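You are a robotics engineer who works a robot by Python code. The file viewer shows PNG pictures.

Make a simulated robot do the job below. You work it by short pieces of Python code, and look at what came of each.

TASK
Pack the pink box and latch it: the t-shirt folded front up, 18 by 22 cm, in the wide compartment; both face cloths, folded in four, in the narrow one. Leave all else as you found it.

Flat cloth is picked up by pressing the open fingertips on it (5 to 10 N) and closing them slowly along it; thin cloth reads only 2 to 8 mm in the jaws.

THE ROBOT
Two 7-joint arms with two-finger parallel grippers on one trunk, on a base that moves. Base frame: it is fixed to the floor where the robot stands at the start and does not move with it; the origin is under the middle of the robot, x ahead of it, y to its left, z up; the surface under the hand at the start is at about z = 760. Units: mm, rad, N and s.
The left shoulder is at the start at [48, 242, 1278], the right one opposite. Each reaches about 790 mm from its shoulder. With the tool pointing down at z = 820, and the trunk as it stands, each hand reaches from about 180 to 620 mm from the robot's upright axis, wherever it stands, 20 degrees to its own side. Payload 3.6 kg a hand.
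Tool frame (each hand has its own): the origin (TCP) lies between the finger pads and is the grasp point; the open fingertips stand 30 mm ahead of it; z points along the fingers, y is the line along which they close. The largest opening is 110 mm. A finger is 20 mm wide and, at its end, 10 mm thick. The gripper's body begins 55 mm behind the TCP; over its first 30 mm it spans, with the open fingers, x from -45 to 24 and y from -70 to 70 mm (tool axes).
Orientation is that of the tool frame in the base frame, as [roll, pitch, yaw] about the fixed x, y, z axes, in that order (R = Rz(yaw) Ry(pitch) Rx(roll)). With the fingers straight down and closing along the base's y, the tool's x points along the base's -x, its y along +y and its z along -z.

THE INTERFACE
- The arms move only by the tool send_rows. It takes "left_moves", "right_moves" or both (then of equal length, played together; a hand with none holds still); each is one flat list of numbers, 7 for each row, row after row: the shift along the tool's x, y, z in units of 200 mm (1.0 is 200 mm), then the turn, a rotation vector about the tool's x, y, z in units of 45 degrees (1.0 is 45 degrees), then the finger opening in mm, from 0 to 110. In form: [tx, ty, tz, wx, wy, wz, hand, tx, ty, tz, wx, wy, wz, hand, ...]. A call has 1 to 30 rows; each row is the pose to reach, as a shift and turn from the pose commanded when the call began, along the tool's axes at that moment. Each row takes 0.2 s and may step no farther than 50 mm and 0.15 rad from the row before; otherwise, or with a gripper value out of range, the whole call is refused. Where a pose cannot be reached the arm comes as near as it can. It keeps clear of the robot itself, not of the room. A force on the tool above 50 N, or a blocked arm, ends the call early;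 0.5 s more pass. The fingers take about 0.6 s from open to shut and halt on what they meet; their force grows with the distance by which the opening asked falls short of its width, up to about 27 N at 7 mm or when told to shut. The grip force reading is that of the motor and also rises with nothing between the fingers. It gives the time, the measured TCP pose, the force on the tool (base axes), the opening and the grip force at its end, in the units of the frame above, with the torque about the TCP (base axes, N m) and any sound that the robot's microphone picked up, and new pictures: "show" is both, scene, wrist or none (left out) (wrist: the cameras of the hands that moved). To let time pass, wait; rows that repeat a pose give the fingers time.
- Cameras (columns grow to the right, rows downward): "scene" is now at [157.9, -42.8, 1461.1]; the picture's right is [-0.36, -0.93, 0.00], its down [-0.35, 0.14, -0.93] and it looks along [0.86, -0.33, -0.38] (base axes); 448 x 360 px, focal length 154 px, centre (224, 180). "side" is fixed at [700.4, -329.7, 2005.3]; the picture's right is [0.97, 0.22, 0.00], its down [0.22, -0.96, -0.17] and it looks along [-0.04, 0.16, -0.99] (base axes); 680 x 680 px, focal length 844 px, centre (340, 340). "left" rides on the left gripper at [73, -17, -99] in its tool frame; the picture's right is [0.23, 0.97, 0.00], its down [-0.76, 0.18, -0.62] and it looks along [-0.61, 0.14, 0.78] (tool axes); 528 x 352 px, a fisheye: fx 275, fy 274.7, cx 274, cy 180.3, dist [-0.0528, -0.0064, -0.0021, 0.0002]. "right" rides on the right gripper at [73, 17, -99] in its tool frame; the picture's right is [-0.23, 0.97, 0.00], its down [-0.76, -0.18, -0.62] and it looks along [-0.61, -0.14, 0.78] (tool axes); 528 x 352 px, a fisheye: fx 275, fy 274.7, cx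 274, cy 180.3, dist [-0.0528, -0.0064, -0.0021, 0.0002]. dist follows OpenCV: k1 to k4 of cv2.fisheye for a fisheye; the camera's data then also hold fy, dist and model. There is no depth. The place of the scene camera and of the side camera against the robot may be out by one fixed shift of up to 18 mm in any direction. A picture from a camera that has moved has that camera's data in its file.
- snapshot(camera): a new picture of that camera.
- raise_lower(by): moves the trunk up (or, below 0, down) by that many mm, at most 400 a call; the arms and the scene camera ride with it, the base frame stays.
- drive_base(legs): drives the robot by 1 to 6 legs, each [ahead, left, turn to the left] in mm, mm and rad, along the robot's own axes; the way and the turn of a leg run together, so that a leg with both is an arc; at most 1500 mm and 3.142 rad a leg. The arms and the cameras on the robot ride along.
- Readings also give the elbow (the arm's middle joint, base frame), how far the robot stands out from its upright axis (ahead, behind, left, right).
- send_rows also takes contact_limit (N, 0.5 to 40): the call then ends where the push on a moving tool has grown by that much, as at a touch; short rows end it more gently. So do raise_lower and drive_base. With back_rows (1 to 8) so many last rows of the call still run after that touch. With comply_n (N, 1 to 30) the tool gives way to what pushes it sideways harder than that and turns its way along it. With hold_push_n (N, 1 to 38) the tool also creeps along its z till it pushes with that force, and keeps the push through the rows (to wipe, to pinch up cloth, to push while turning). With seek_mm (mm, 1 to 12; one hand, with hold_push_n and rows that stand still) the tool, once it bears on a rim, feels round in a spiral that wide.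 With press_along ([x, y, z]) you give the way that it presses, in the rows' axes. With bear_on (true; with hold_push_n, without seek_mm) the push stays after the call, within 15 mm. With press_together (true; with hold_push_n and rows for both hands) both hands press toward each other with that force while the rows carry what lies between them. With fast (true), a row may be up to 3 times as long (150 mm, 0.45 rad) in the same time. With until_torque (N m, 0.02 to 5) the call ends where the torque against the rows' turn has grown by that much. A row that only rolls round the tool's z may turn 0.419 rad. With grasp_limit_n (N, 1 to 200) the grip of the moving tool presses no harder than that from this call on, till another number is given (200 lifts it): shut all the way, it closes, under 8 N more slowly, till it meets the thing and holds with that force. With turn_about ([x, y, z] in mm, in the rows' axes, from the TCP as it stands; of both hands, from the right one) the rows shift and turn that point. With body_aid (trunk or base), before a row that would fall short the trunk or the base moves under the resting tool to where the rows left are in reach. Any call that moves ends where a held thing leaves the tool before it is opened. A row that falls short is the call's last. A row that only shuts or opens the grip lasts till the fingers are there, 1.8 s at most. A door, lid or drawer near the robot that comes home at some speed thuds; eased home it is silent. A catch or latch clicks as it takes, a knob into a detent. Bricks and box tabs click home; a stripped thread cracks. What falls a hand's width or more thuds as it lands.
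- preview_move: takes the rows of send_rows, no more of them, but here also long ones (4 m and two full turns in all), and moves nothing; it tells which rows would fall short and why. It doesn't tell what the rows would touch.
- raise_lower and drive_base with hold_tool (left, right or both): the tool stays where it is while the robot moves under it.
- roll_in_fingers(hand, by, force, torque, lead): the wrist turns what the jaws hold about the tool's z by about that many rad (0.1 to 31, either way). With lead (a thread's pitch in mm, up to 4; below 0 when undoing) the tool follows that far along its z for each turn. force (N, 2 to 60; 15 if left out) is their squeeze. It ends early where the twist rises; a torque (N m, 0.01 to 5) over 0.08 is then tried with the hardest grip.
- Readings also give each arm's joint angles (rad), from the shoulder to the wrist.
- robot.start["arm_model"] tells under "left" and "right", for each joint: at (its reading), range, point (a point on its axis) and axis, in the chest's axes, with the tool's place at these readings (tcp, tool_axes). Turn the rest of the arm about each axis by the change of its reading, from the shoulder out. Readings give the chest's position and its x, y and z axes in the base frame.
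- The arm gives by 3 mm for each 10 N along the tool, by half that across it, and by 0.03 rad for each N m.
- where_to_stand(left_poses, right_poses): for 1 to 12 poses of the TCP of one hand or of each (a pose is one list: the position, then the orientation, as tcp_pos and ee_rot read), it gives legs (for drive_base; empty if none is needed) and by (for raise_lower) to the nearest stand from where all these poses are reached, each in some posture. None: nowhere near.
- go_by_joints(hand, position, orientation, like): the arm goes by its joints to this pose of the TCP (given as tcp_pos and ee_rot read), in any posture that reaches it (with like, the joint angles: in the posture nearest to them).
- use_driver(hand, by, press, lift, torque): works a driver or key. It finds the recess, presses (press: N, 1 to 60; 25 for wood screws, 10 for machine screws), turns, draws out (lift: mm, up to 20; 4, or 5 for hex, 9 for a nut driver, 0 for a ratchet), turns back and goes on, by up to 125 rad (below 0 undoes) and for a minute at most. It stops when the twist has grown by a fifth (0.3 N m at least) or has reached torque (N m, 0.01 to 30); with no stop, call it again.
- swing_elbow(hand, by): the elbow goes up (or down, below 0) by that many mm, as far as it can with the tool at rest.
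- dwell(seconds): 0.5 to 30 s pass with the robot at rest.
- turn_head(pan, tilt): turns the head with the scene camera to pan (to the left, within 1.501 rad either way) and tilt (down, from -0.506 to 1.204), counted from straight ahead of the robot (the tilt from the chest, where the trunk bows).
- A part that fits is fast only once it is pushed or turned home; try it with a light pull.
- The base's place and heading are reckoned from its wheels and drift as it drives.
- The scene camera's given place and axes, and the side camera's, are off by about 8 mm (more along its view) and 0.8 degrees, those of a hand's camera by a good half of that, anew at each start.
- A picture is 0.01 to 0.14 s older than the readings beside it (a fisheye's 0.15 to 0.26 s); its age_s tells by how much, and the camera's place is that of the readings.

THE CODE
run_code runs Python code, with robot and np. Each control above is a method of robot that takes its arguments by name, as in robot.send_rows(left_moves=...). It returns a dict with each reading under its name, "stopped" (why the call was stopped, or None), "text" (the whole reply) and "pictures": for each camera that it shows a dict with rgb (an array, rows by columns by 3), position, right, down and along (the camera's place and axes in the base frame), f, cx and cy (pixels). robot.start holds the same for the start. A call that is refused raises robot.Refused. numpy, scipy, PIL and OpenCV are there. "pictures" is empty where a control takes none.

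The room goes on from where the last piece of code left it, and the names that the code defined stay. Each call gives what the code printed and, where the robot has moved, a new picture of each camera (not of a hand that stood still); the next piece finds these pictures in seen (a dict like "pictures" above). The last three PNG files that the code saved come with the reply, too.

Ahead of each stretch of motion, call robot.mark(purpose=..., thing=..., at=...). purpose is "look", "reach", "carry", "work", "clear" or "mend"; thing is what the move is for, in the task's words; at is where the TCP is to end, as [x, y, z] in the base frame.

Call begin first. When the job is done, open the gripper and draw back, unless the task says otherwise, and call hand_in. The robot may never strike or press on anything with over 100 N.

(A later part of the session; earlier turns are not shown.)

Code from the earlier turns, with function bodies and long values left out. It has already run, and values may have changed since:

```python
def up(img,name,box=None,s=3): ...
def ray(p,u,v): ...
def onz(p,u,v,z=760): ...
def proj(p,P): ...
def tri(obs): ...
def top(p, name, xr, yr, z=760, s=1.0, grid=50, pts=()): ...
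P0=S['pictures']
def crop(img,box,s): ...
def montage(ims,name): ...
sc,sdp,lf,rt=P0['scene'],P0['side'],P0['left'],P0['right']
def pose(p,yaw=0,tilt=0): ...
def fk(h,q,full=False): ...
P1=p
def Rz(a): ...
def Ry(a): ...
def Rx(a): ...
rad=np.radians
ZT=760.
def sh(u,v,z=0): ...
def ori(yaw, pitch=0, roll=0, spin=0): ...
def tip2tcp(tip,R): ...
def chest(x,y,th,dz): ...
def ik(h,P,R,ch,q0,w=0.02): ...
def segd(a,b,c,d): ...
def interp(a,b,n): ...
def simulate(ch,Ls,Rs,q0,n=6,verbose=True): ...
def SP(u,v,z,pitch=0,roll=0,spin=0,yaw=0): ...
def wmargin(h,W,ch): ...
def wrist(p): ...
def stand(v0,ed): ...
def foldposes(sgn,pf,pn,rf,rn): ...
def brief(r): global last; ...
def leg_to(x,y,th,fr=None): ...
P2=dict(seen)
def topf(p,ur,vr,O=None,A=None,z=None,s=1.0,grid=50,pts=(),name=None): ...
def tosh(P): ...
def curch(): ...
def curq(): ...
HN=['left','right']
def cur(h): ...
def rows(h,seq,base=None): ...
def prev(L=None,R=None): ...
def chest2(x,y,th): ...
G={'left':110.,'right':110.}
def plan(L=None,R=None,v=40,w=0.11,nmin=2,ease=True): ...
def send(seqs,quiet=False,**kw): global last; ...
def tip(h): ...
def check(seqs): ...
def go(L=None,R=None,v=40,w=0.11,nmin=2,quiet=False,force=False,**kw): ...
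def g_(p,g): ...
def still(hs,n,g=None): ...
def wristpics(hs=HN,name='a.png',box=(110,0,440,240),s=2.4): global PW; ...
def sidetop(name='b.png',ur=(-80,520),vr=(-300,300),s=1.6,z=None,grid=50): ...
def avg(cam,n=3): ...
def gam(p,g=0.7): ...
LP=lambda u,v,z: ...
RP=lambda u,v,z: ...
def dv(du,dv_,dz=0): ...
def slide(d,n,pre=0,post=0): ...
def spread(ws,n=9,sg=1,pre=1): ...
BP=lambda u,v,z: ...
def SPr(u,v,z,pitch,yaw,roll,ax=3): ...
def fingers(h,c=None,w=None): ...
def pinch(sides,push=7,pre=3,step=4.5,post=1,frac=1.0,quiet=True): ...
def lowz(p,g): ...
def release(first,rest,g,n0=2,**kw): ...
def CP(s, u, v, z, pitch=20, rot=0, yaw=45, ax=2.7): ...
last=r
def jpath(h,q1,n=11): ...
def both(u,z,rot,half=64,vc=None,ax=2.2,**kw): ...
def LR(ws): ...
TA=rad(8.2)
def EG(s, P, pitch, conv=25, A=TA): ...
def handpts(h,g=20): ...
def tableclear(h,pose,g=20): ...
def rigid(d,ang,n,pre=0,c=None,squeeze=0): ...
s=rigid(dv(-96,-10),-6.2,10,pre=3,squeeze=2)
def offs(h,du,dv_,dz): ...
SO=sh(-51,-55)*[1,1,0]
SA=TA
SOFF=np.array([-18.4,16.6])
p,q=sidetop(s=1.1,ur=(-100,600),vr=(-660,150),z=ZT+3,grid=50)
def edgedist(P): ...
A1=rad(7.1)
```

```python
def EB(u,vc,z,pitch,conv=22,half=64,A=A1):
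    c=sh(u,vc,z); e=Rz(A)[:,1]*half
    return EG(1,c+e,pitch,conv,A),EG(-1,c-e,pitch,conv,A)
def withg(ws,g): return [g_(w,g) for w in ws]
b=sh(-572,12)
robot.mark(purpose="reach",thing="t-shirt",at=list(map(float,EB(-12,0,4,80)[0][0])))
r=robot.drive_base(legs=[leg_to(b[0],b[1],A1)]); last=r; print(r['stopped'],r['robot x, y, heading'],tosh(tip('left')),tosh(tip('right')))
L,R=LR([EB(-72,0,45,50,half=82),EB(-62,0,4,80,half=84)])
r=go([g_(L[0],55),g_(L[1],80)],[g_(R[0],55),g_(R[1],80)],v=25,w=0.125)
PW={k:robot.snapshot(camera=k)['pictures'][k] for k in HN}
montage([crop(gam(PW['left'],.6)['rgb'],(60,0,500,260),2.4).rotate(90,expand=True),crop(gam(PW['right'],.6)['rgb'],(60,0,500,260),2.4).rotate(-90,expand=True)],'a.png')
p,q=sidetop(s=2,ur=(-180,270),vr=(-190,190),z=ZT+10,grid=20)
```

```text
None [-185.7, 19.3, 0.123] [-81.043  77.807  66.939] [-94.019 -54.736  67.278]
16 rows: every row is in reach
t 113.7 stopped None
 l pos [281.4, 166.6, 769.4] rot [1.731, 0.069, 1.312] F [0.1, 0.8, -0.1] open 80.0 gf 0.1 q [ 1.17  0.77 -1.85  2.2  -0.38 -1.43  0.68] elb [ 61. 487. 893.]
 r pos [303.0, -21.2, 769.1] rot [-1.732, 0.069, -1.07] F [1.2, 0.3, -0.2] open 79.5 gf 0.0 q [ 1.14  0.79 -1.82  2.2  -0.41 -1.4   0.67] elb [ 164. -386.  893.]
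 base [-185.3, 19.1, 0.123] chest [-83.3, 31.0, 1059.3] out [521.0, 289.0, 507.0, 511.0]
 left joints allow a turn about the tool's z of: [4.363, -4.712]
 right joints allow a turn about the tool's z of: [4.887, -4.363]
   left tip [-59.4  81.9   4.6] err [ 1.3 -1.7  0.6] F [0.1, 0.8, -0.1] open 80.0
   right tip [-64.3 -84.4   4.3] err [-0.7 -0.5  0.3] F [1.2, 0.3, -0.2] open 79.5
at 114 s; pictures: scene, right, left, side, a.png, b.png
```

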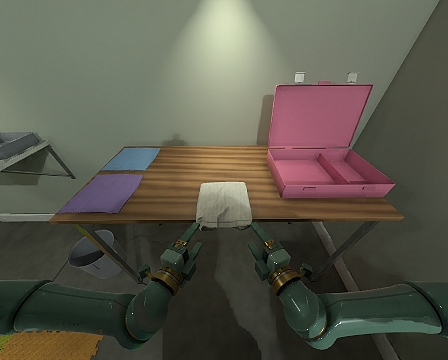

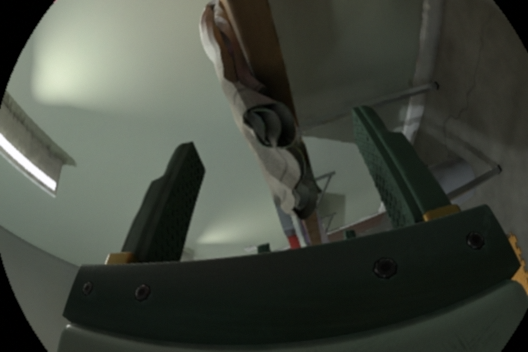

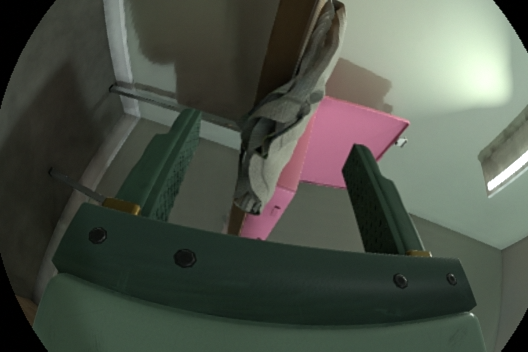

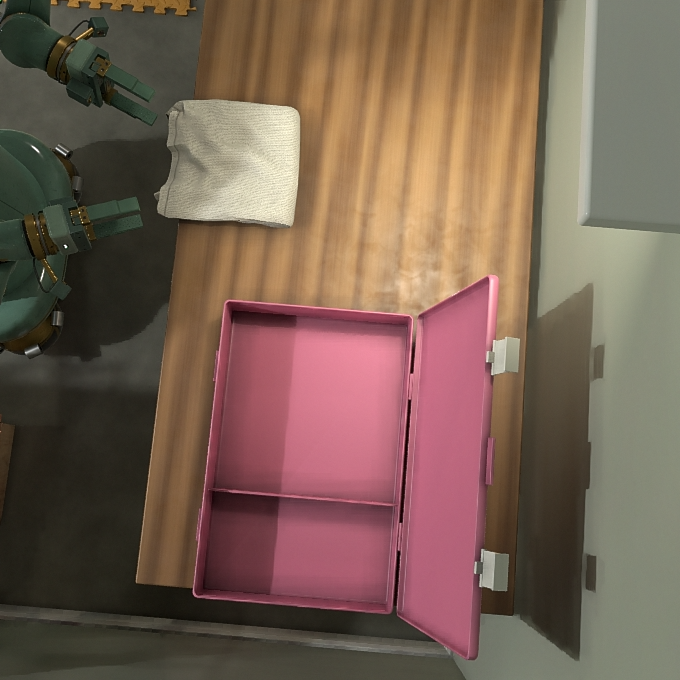

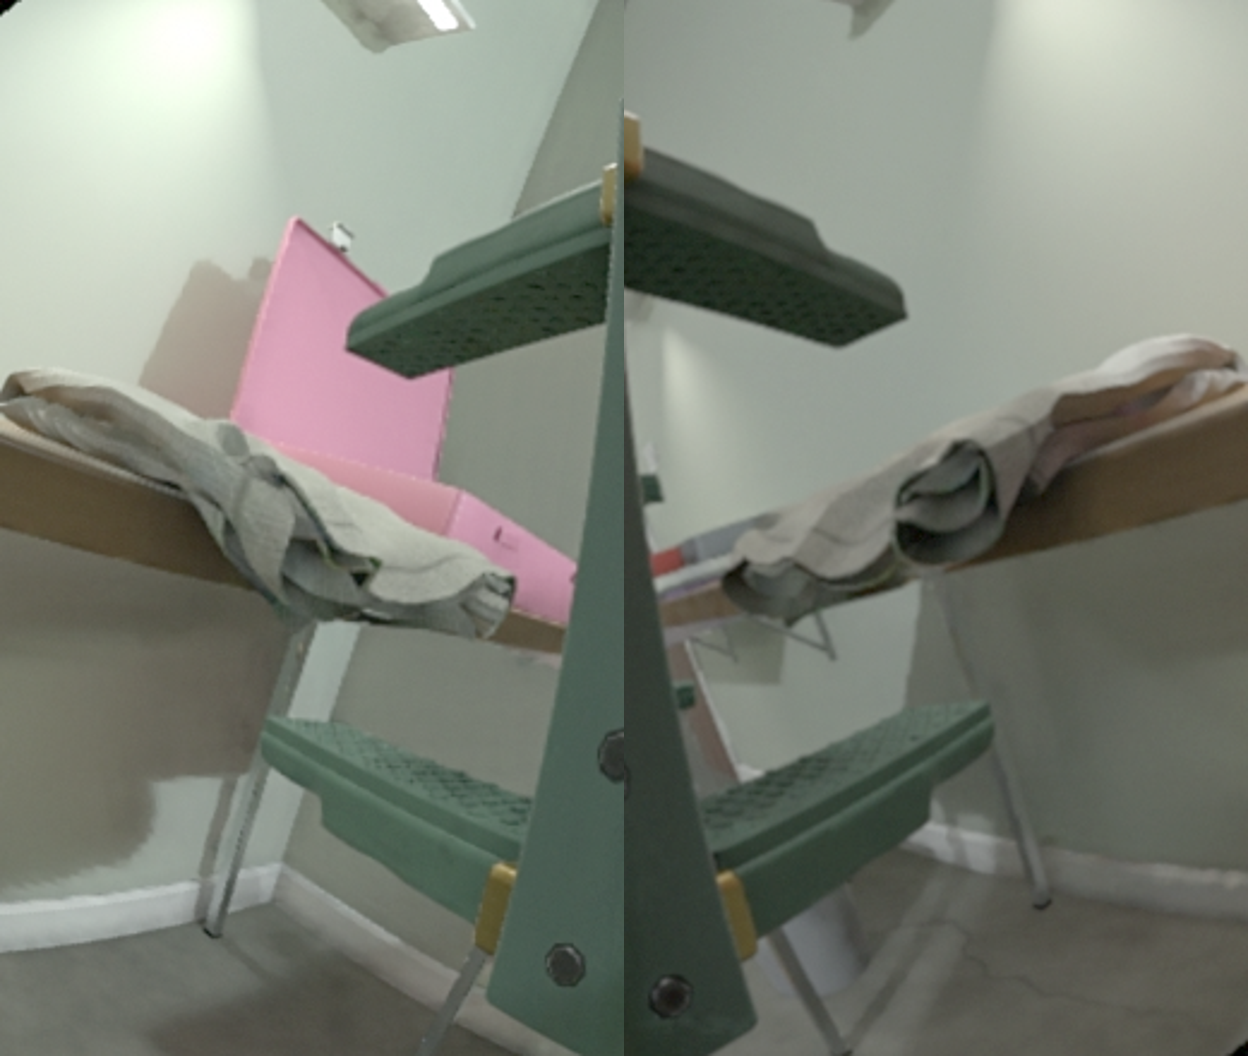

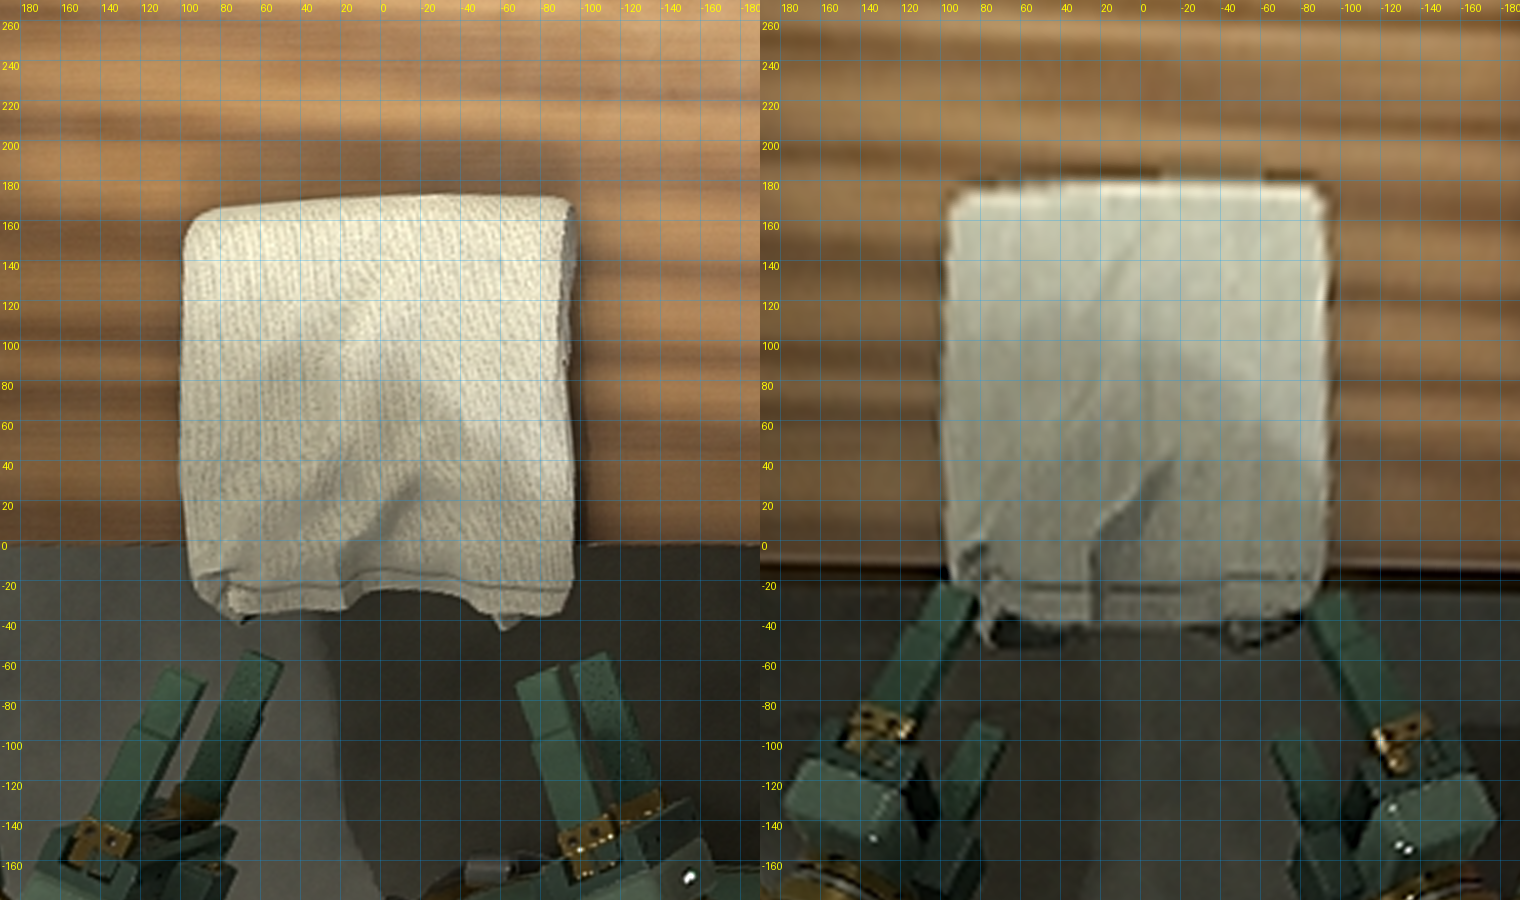

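```python
w=EB(-11,3,4,80,half=63,A=rad(6.6))
r=go([g_(w[0],70)],[g_(w[1],70)],v=14,quiet=True)
PW={k:robot.snapshot(camera=k)['pictures'][k] for k in HN}
def sidepics(name='a.png'):
    global PW
    PW={k:robot.snapshot(camera=k)['pictures'][k] for k in HN}
    montage([crop(gam(PW['left'],.6)['rgb'],(110,0,440,240),3).rotate(90,expand=True),crop(gam(PW['right'],.6)['rgb'],(110,0,440,240),3).rotate(-90,expand=True)],name)
sidepics('c.png')
if max(np.linalg.norm(r[h+'_force']) for h in HN)<3:
    r=send({h:[(*cur(h),g) for g in (50,32,16,0,0)] for h in HN})
sidepics(); p,q=sidetop(s=2,ur=(-180,270),vr=(-190,190),z=ZT+10,grid=20)
```

```text
5 rows: every row is in reach
   left tip [-8.1 67.8  4.1] err [0.8 1.6 0.3] F [0.5, -0.7, 0.5] open 69.0
   right tip [-11.6 -59.9   3. ] err [ 1.2  0.  -0.8] F [-0.1, -1.0, -0.2] open 69.7
t 122.0 stopped None
 l pos [333.8, 159.6, 770.1] rot [1.734, 0.063, 1.314] F [1.1, 0.7, 2.8] open 7.1 gf 15.6 q [ 1.25  0.69 -1.82  2.06 -0.32 -1.33  0.68] elb [ 92. 473. 901.]
 r pos [351.8, 10.6, 767.8] rot [-1.735, 0.063, -1.074] F [1.0, -0.3, 1.0] open 7.4 gf 9.1 q [ 1.21  0.68 -1.77  2.05 -0.32 -1.32  0.64] elb [ 187. -352.  894.]
 base [-185.3, 19.1, 0.123] chest [-83.4, 30.8, 1059.1] out [566.0, 289.0, 487.0, 482.0]
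 left_mean force: [0.31, -0.12, 2.35]
 right_mean force: [0.31, 0.1, 1.42]
 left joints allow a turn about the tool's z of: [4.363, -4.712]
 right joints allow a turn about the tool's z of: [4.712, -4.363]
   left tip [-8.5 67.6  5.2] err [-0.4 -0.1  1. ] F [1.1, 0.7, 2.8] open 7.1
   right tip [-11.5 -60.1   2.9] err [ 0.1  0.  -0.2] F [1.0, -0.3, 1.0] open 7.4
at 122 s; pictures: scene, right, left, side, c.png, a.png, b.png
```

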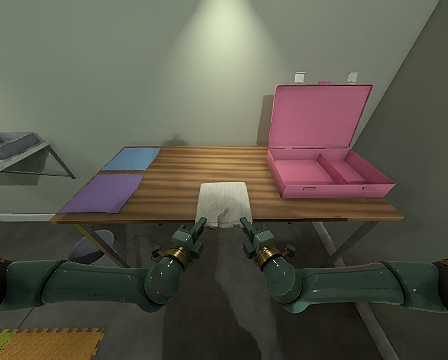

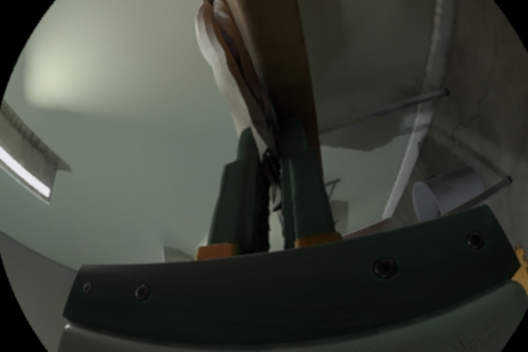

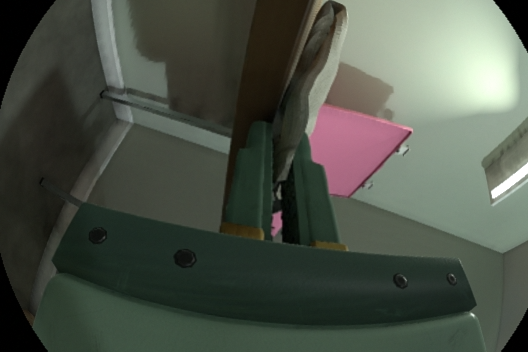

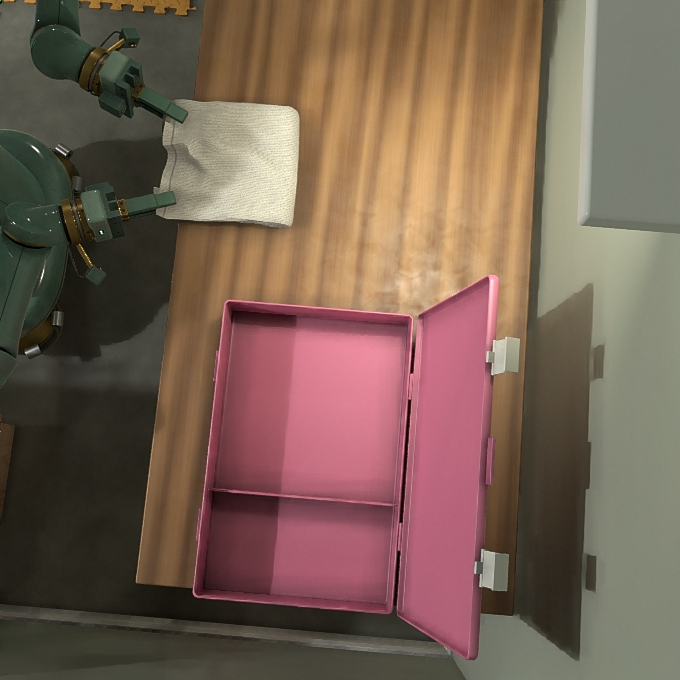

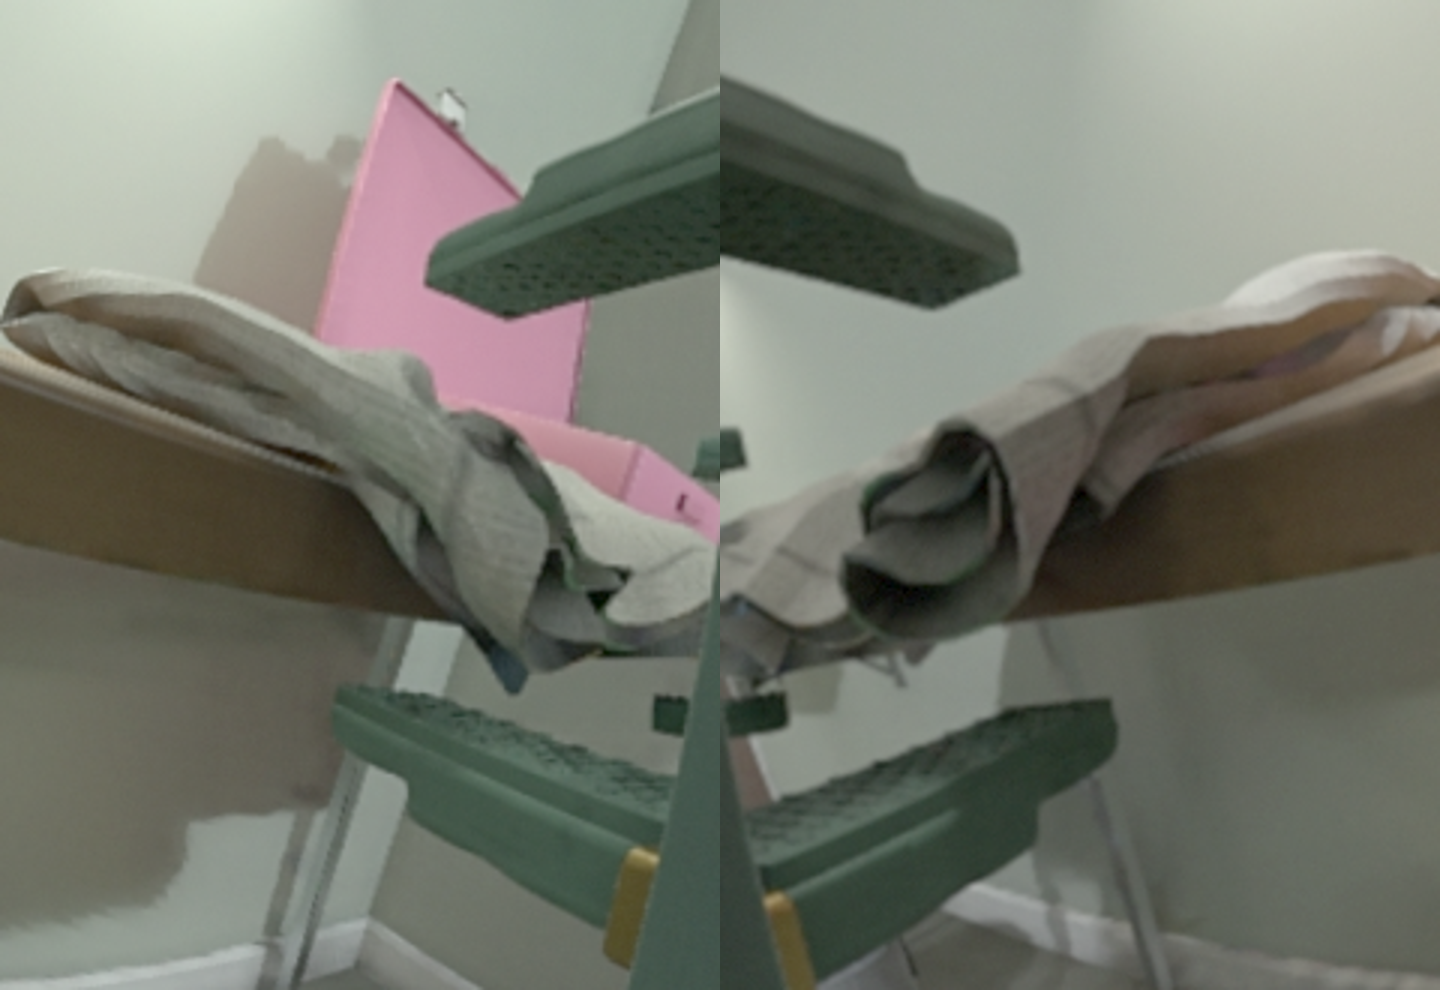

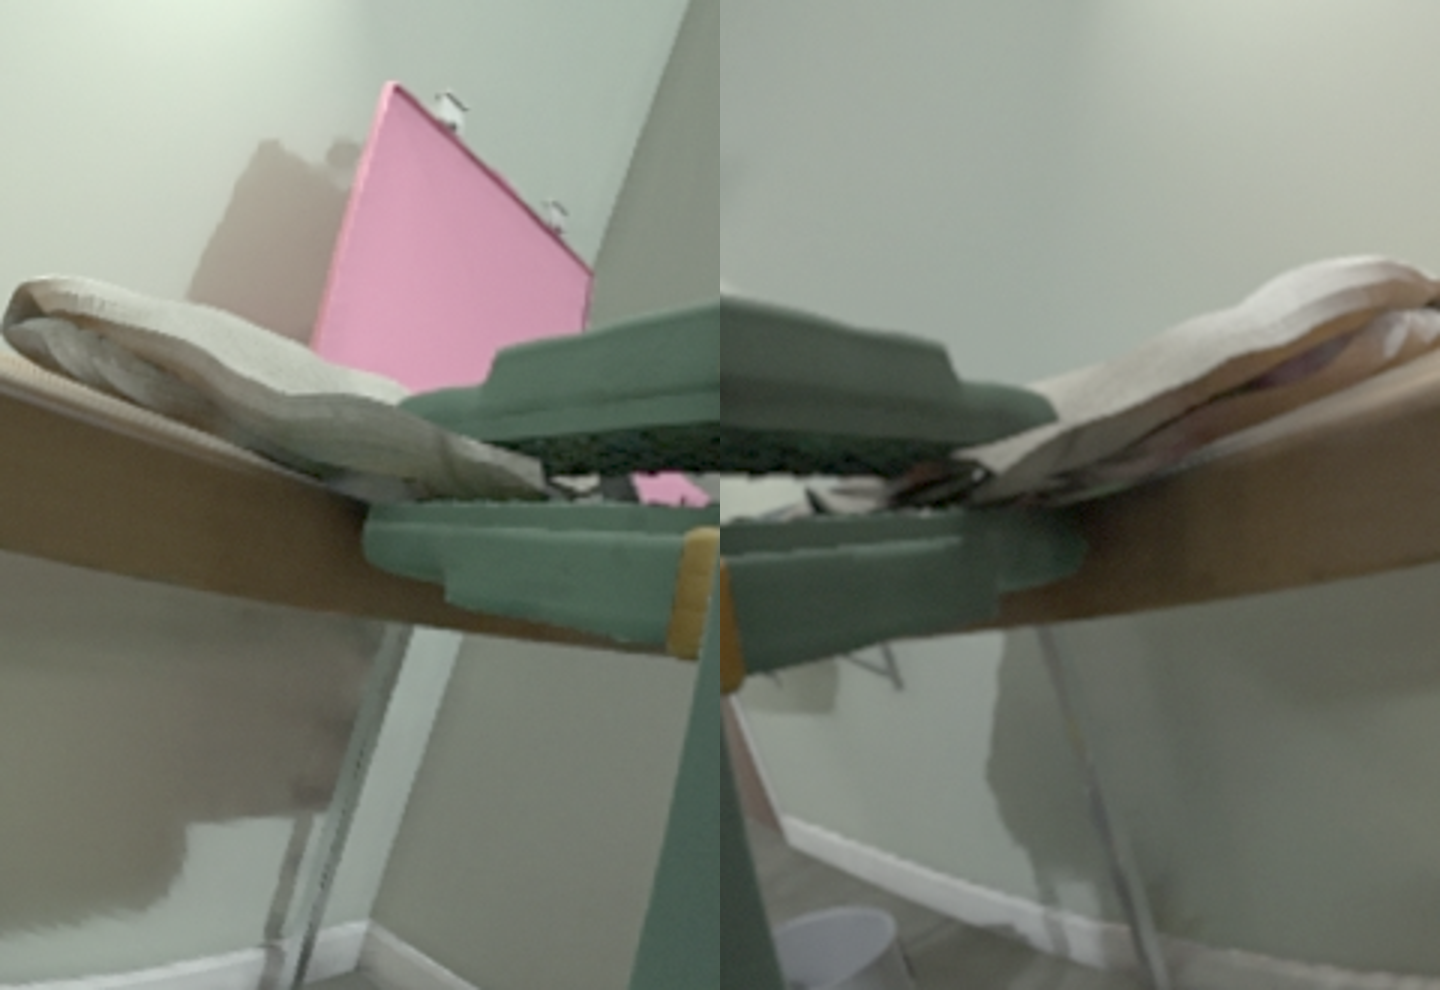

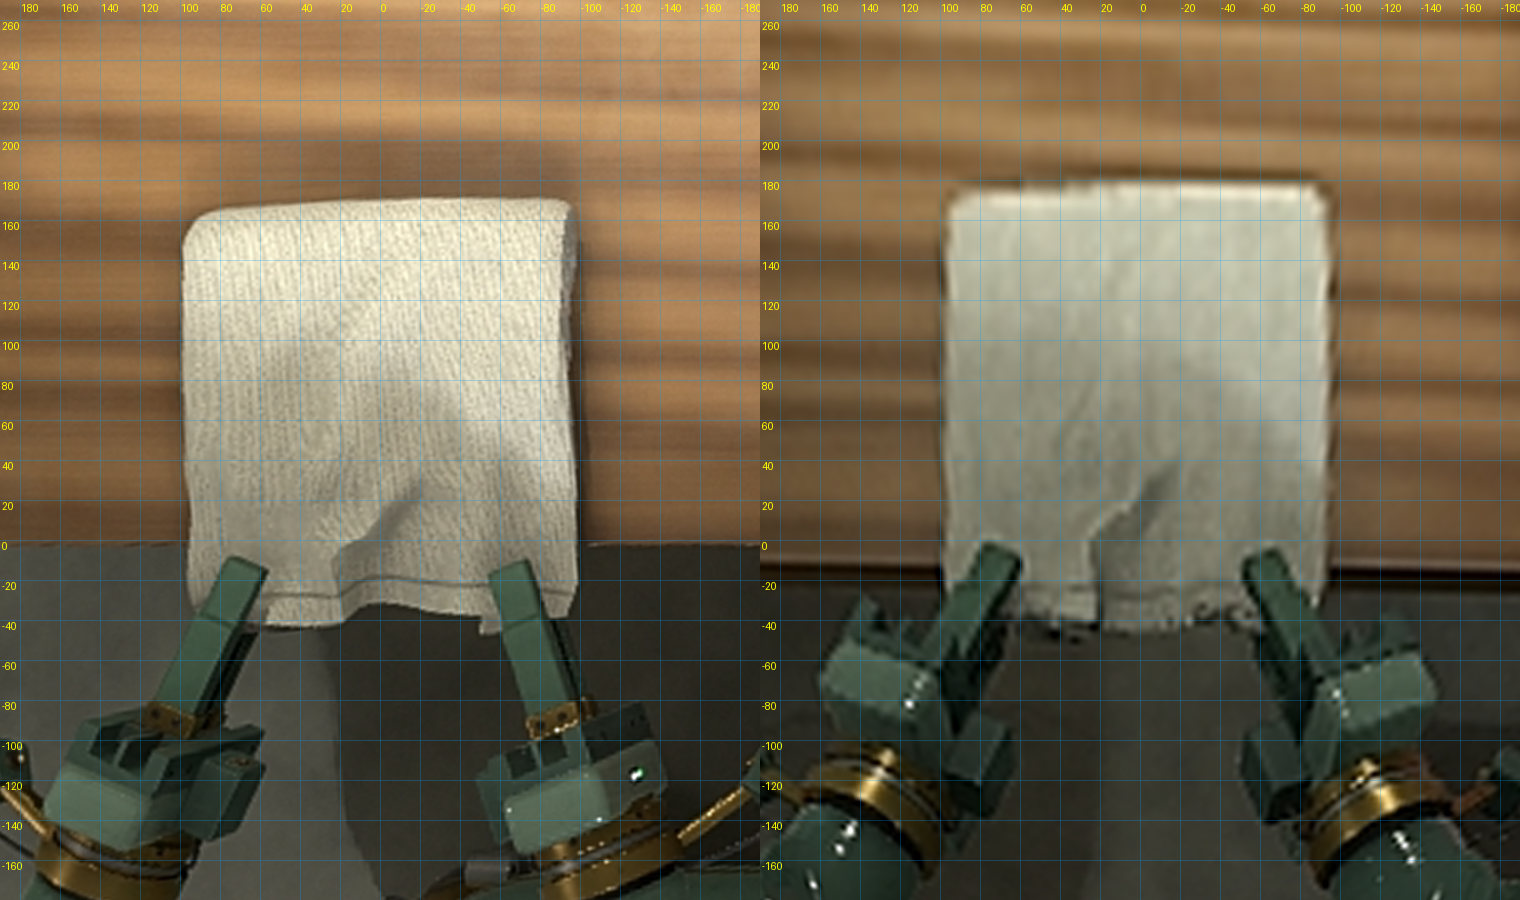

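```python
robot.mark(purpose="carry",thing="t-shirt",at=list(map(float,sh(300,-299,70))))
A=rad(6.6)
r=go(*LR([EB(-8,3.5,35,72,half=63.5,A=A),EB(15,3,100,54,half=63,A=A),EB(20,0,175,32,half=62.5,A=A),EB(0,-3,240,18,half=62.5,A=A),EB(-42,-8,298,12,half=62.5,A=A)]),v=26,w=0.11)
q=robot.snapshot(camera='scene')['pictures']['scene']; crop(gam(q)['rgb'],(120,50,330,260),5).save('a.png')
wristpics(box=(0,0,528,260),s=1.5,name='b.png')
```

```text
15 rows: every row is in reach
t 126.1 stopped None
 l pos [324.4, 143.6, 1084.0] rot [2.915, 0.371, 1.6] F [-0.6, -1.1, -1.3] open 6.8 gf 14.8 q [ 2.36  0.58 -1.56  1.75  2.46 -1.6   0.08] elb [ 129.  450. 1186.]
 r pos [342.6, -2.3, 1086.7] rot [-2.91, 0.373, -1.373] F [0.4, -0.2, -0.7] open 7.0 gf 8.4 q [ 2.29  0.63 -1.46  1.78  2.45 -1.7   0.13] elb [ 226. -338. 1168.]
 base [-185.3, 19.1, 0.123] chest [-82.6, 29.9, 1059.0] out [569.0, 289.0, 449.0, 468.0]
 left joints allow a turn about the tool's z of: [3.84, -3.491]
 right joints allow a turn about the tool's z of: [3.491, -3.84]
   left tip [-41.8  53.6 296.8] err [-1.4 -1.1 -1.2] F [-0.6, -1.1, -1.3] open 6.8
   right tip [-43.8 -71.1 299.5] err [-0.2 -0.5  1.5] F [0.4, -0.2, -0.7] open 7.0
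at 127 s; pictures: scene, right, left, side, a.png, b.png
```

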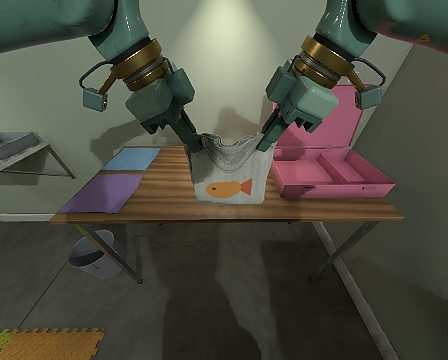

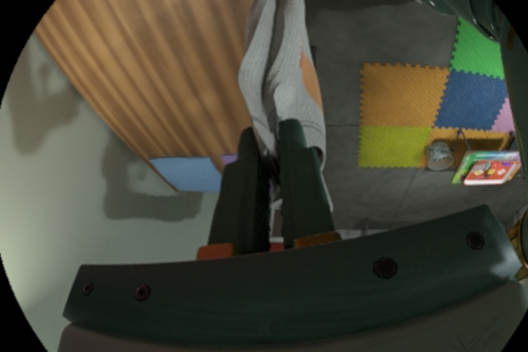

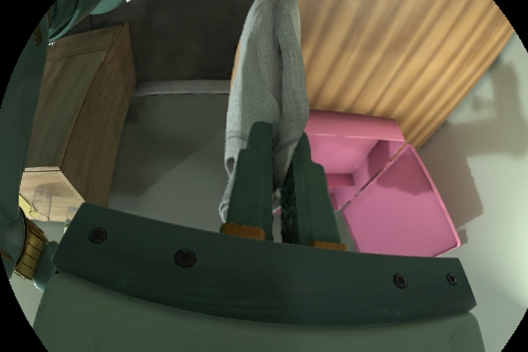

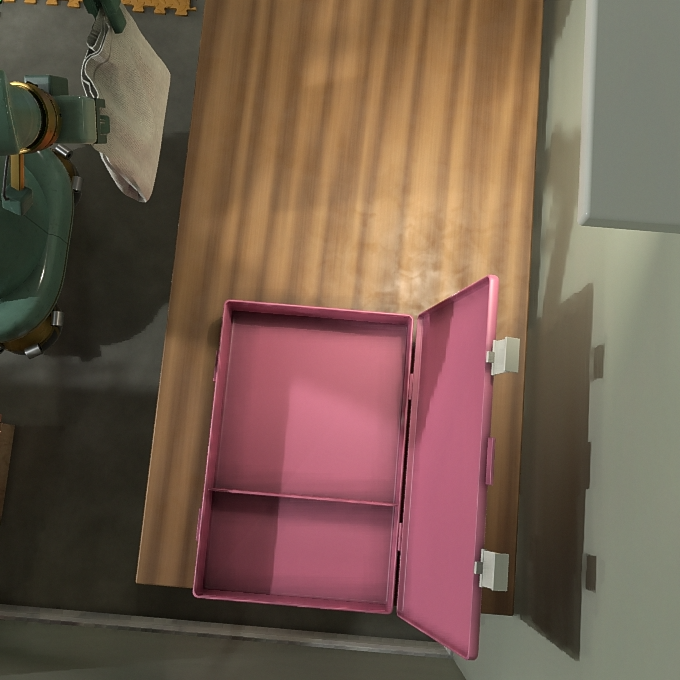

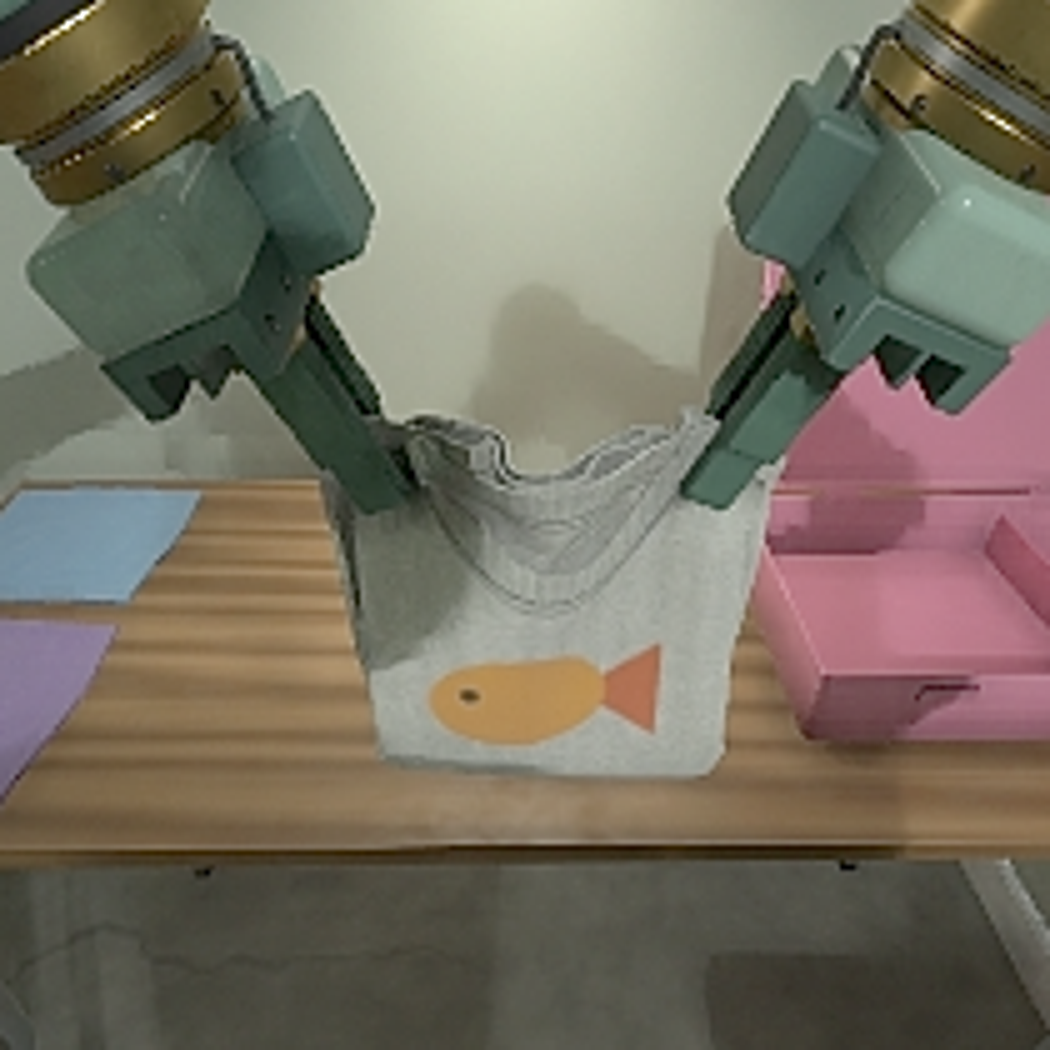

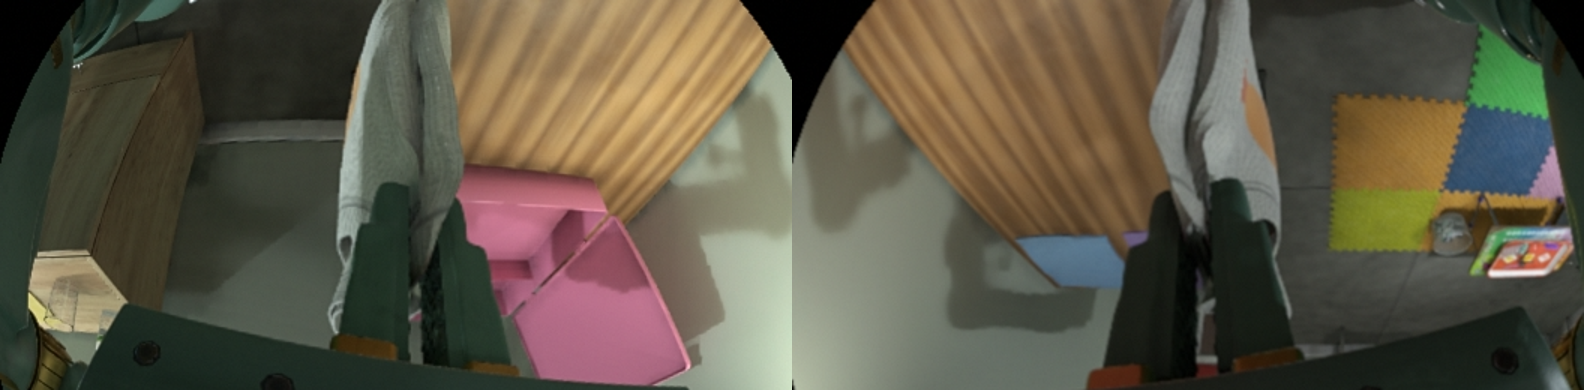

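```python
pl=PW['left']
print(tosh(onz(pl,128,23,0)),tosh(onz(pl,136,82,0)))
for a in ([(pl,128,23),(P2['right'],143,37)],[(pl,60,168),(P2['right'],17,103),(P0['right'],46,57)]):
    X,e=tri(a[:2]); print(tosh(X),e)
b=sh(-298,-183); print(leg_to(b[0],b[1],A1-rad(16.5)))
```

```text
[-507.278 -413.611 -760.   ] [-519.921 -803.372 -760.   ]
[-506.175 -402.125 -731.444] [np.float64(9.179496893540476), np.float64(9.17949689354048)]
[-502.267 -370.998   51.363] [np.float64(6.079704594089917), np.float64(6.07970459408998)]
[301.08664921904597, -151.05468009973805, -0.287060949687467]
at 127 s; pictures: none, as the robot has not moved
```

```python
r=brief(robot.drive_base(legs=[leg_to(b[0],b[1],A1-rad(16.5))]))
print(tosh(tip('left')),tosh(tip('right')),tosh(last['right_elbow']))
wristpics(box=(0,0,528,260),s=1.5,name='a.png')
p,q=sidetop(s=1.5,ur=(0,450),vr=(-660,-150),z=ZT+69,grid=50)
montage([topf(PW[h],(0,450),(-660,-150),s=1.5,grid=50,z=ZT+69) for h in HN],'c.png')
```

```text
t 132.4 stopped None
 l pos [635.6, -160.8, 1084.6] rot [2.914, 0.37, 1.313] F [0.4, 0.0, 0.5] open 6.8 gf 14.1 q [ 2.36  0.58 -1.56  1.75  2.46 -1.6   0.08] elb [ 534.  185. 1188.]
 r pos [610.6, -304.0, 1085.1] rot [-2.911, 0.373, -1.66] F [0.5, 0.1, -0.6] open 6.9 gf 7.6 q [ 2.29  0.63 -1.46  1.78  2.45 -1.7   0.13] elb [ 404. -592. 1169.]
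 base [111.7, -133.6, -0.165] chest [212.8, -151.4, 1059.7] out [569.0, 307.0, 449.0, 468.0]
[ 219.436 -293.108  297.351] [ 181.282 -410.127  297.902] [ -73.207 -674.522  409.3  ]
at 133 s; pictures: scene, right, left, side, a.png, b.png, c.png
```

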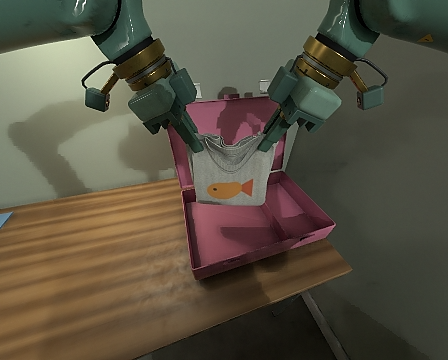

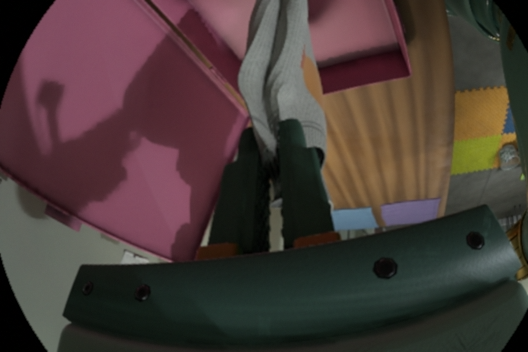

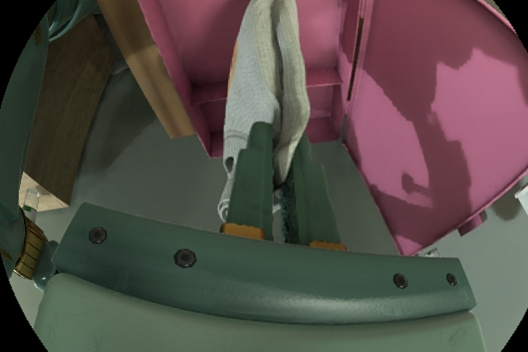

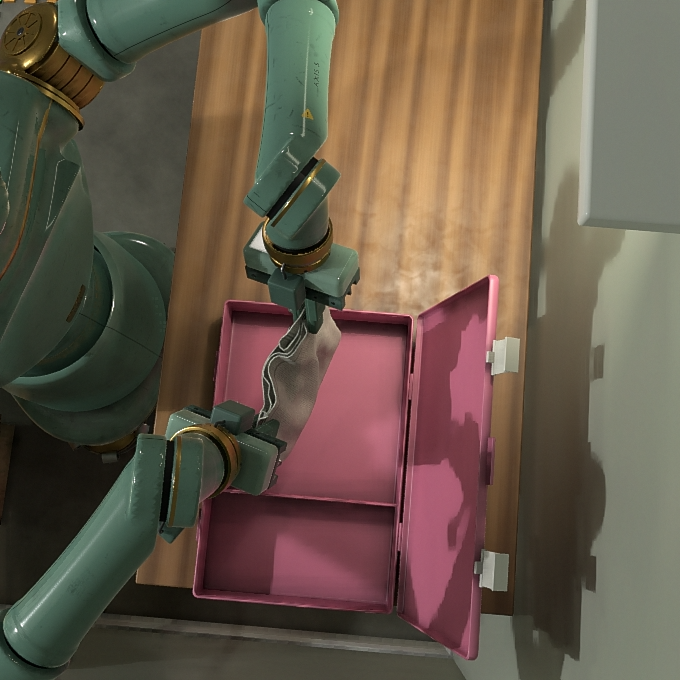

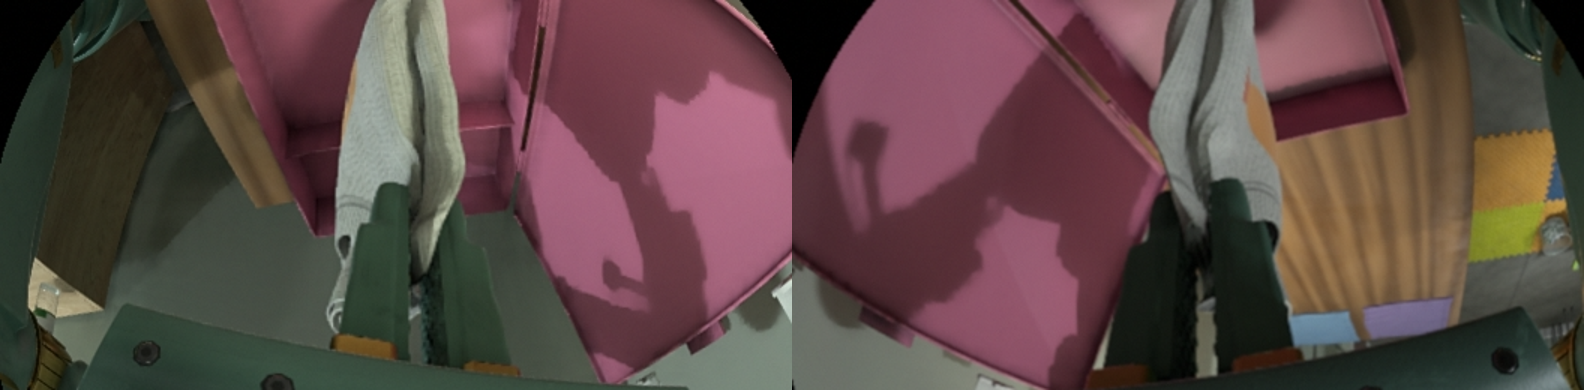

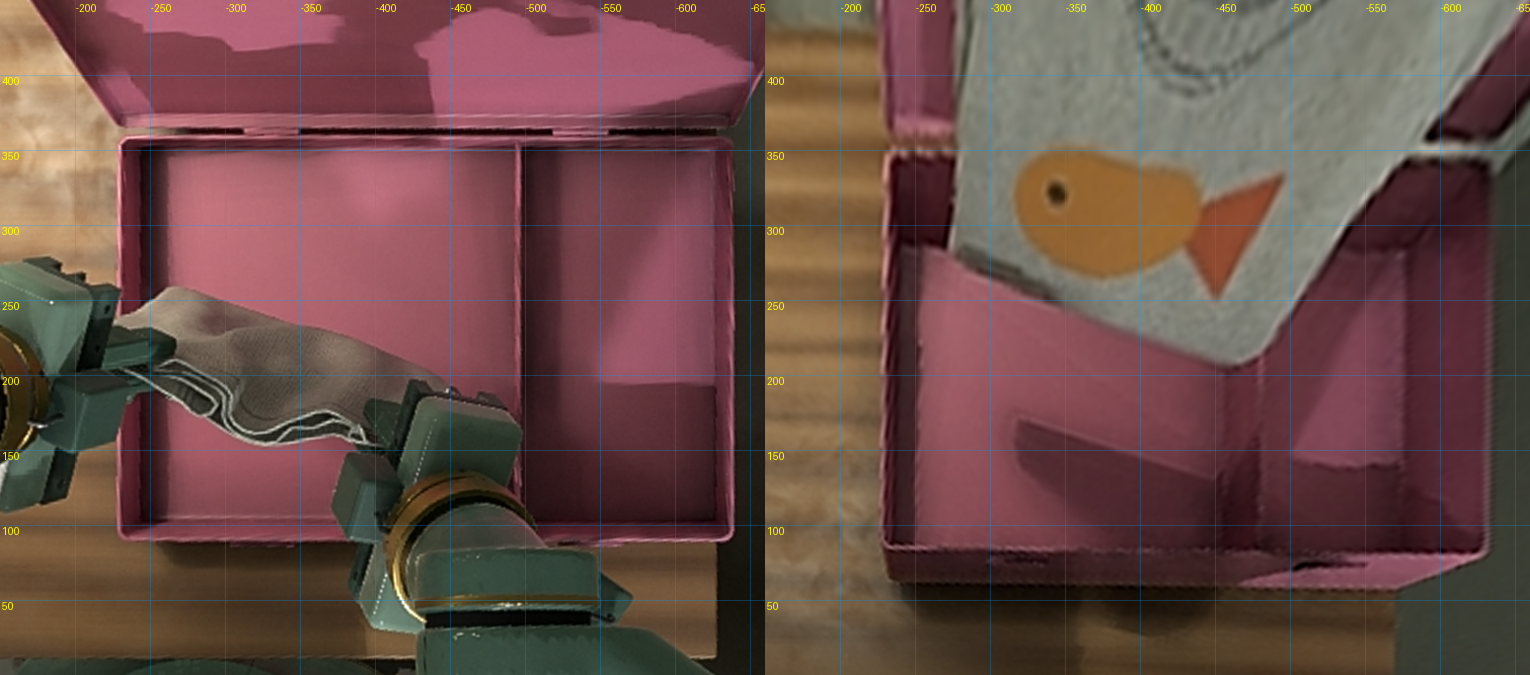

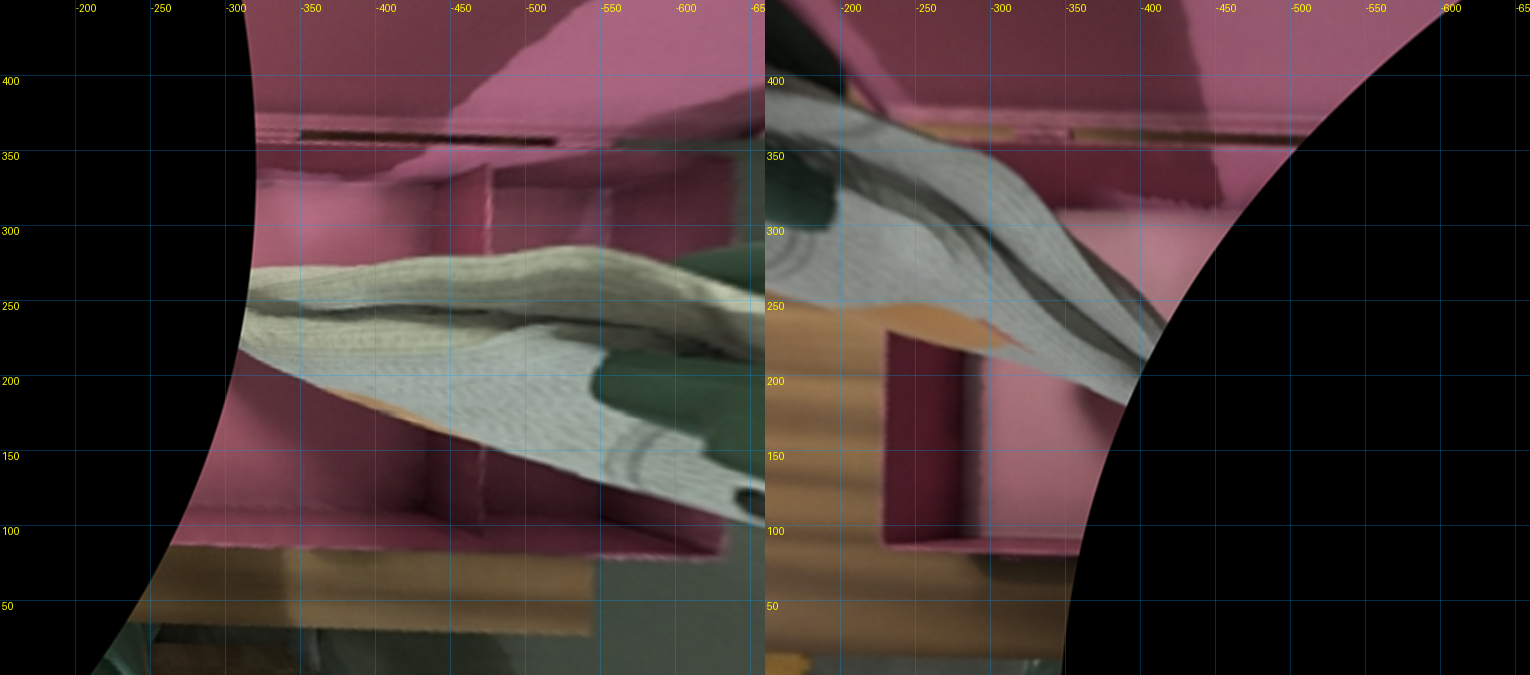

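```python
AB=rad(7.0)
def BB(u,z,pitch,half=62): return EB(u,-360-(u-220)*0.02,z,pitch,half=half,A=AB)
ws=[BB(150,280,8),BB(118,235,4),BB(100,194,0),BB(140,178,-8),BB(200,148,-14),BB(250,100,-14),BB(278,50,-12)]
check(plan(*LR(ws),v=22))
r=go(*LR(ws[:4]),v=20,w=0.08)
wristpics(box=(0,0,528,260),s=1.5,name='a.png')
p,q=sidetop(s=1.8,ur=(30,430),vr=(-560,-160),z=ZT+15,grid=20)
```

```text
21 rows: every row is in reach
13 rows: every row is in reach
t 135.7 stopped None
 l pos [564.4, -174.0, 965.6] rot [-2.99, 0.38, 1.751] F [-0.3, 0.1, 0.4] open 6.7 gf 13.8 q [ 2.23  0.59 -1.71  2.02  2.34 -1.31  0.48] elb [ 549.  188. 1150.]
 r pos [581.7, -320.2, 965.6] rot [2.988, 0.379, -1.503] F [0.6, 0.0, -0.3] open 6.9 gf 8.0 q [ 2.02  0.64 -1.51  1.73  2.66 -1.83 -0.14] elb [ 424. -598. 1098.]
 base [111.6, -133.5, -0.165] chest [212.6, -151.4, 1059.5] out [596.0, 307.0, 455.0, 471.0]
 left joints allow a turn about the tool's z of: [4.363, -3.142]
 right joints allow a turn about the tool's z of: [3.491, -3.491]
   left tip [ 140.9 -294.8  178.1] err [-0.7  1.5  0.1] F [-0.3, 0.1, 0.4] open 6.7
   right tip [ 137.5 -419.5  178.1] err [-1.2  0.7  0.1] F [0.6, 0.0, -0.3] open 6.9
at 136 s; pictures: scene, right, left, side, a.png, b.png
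```

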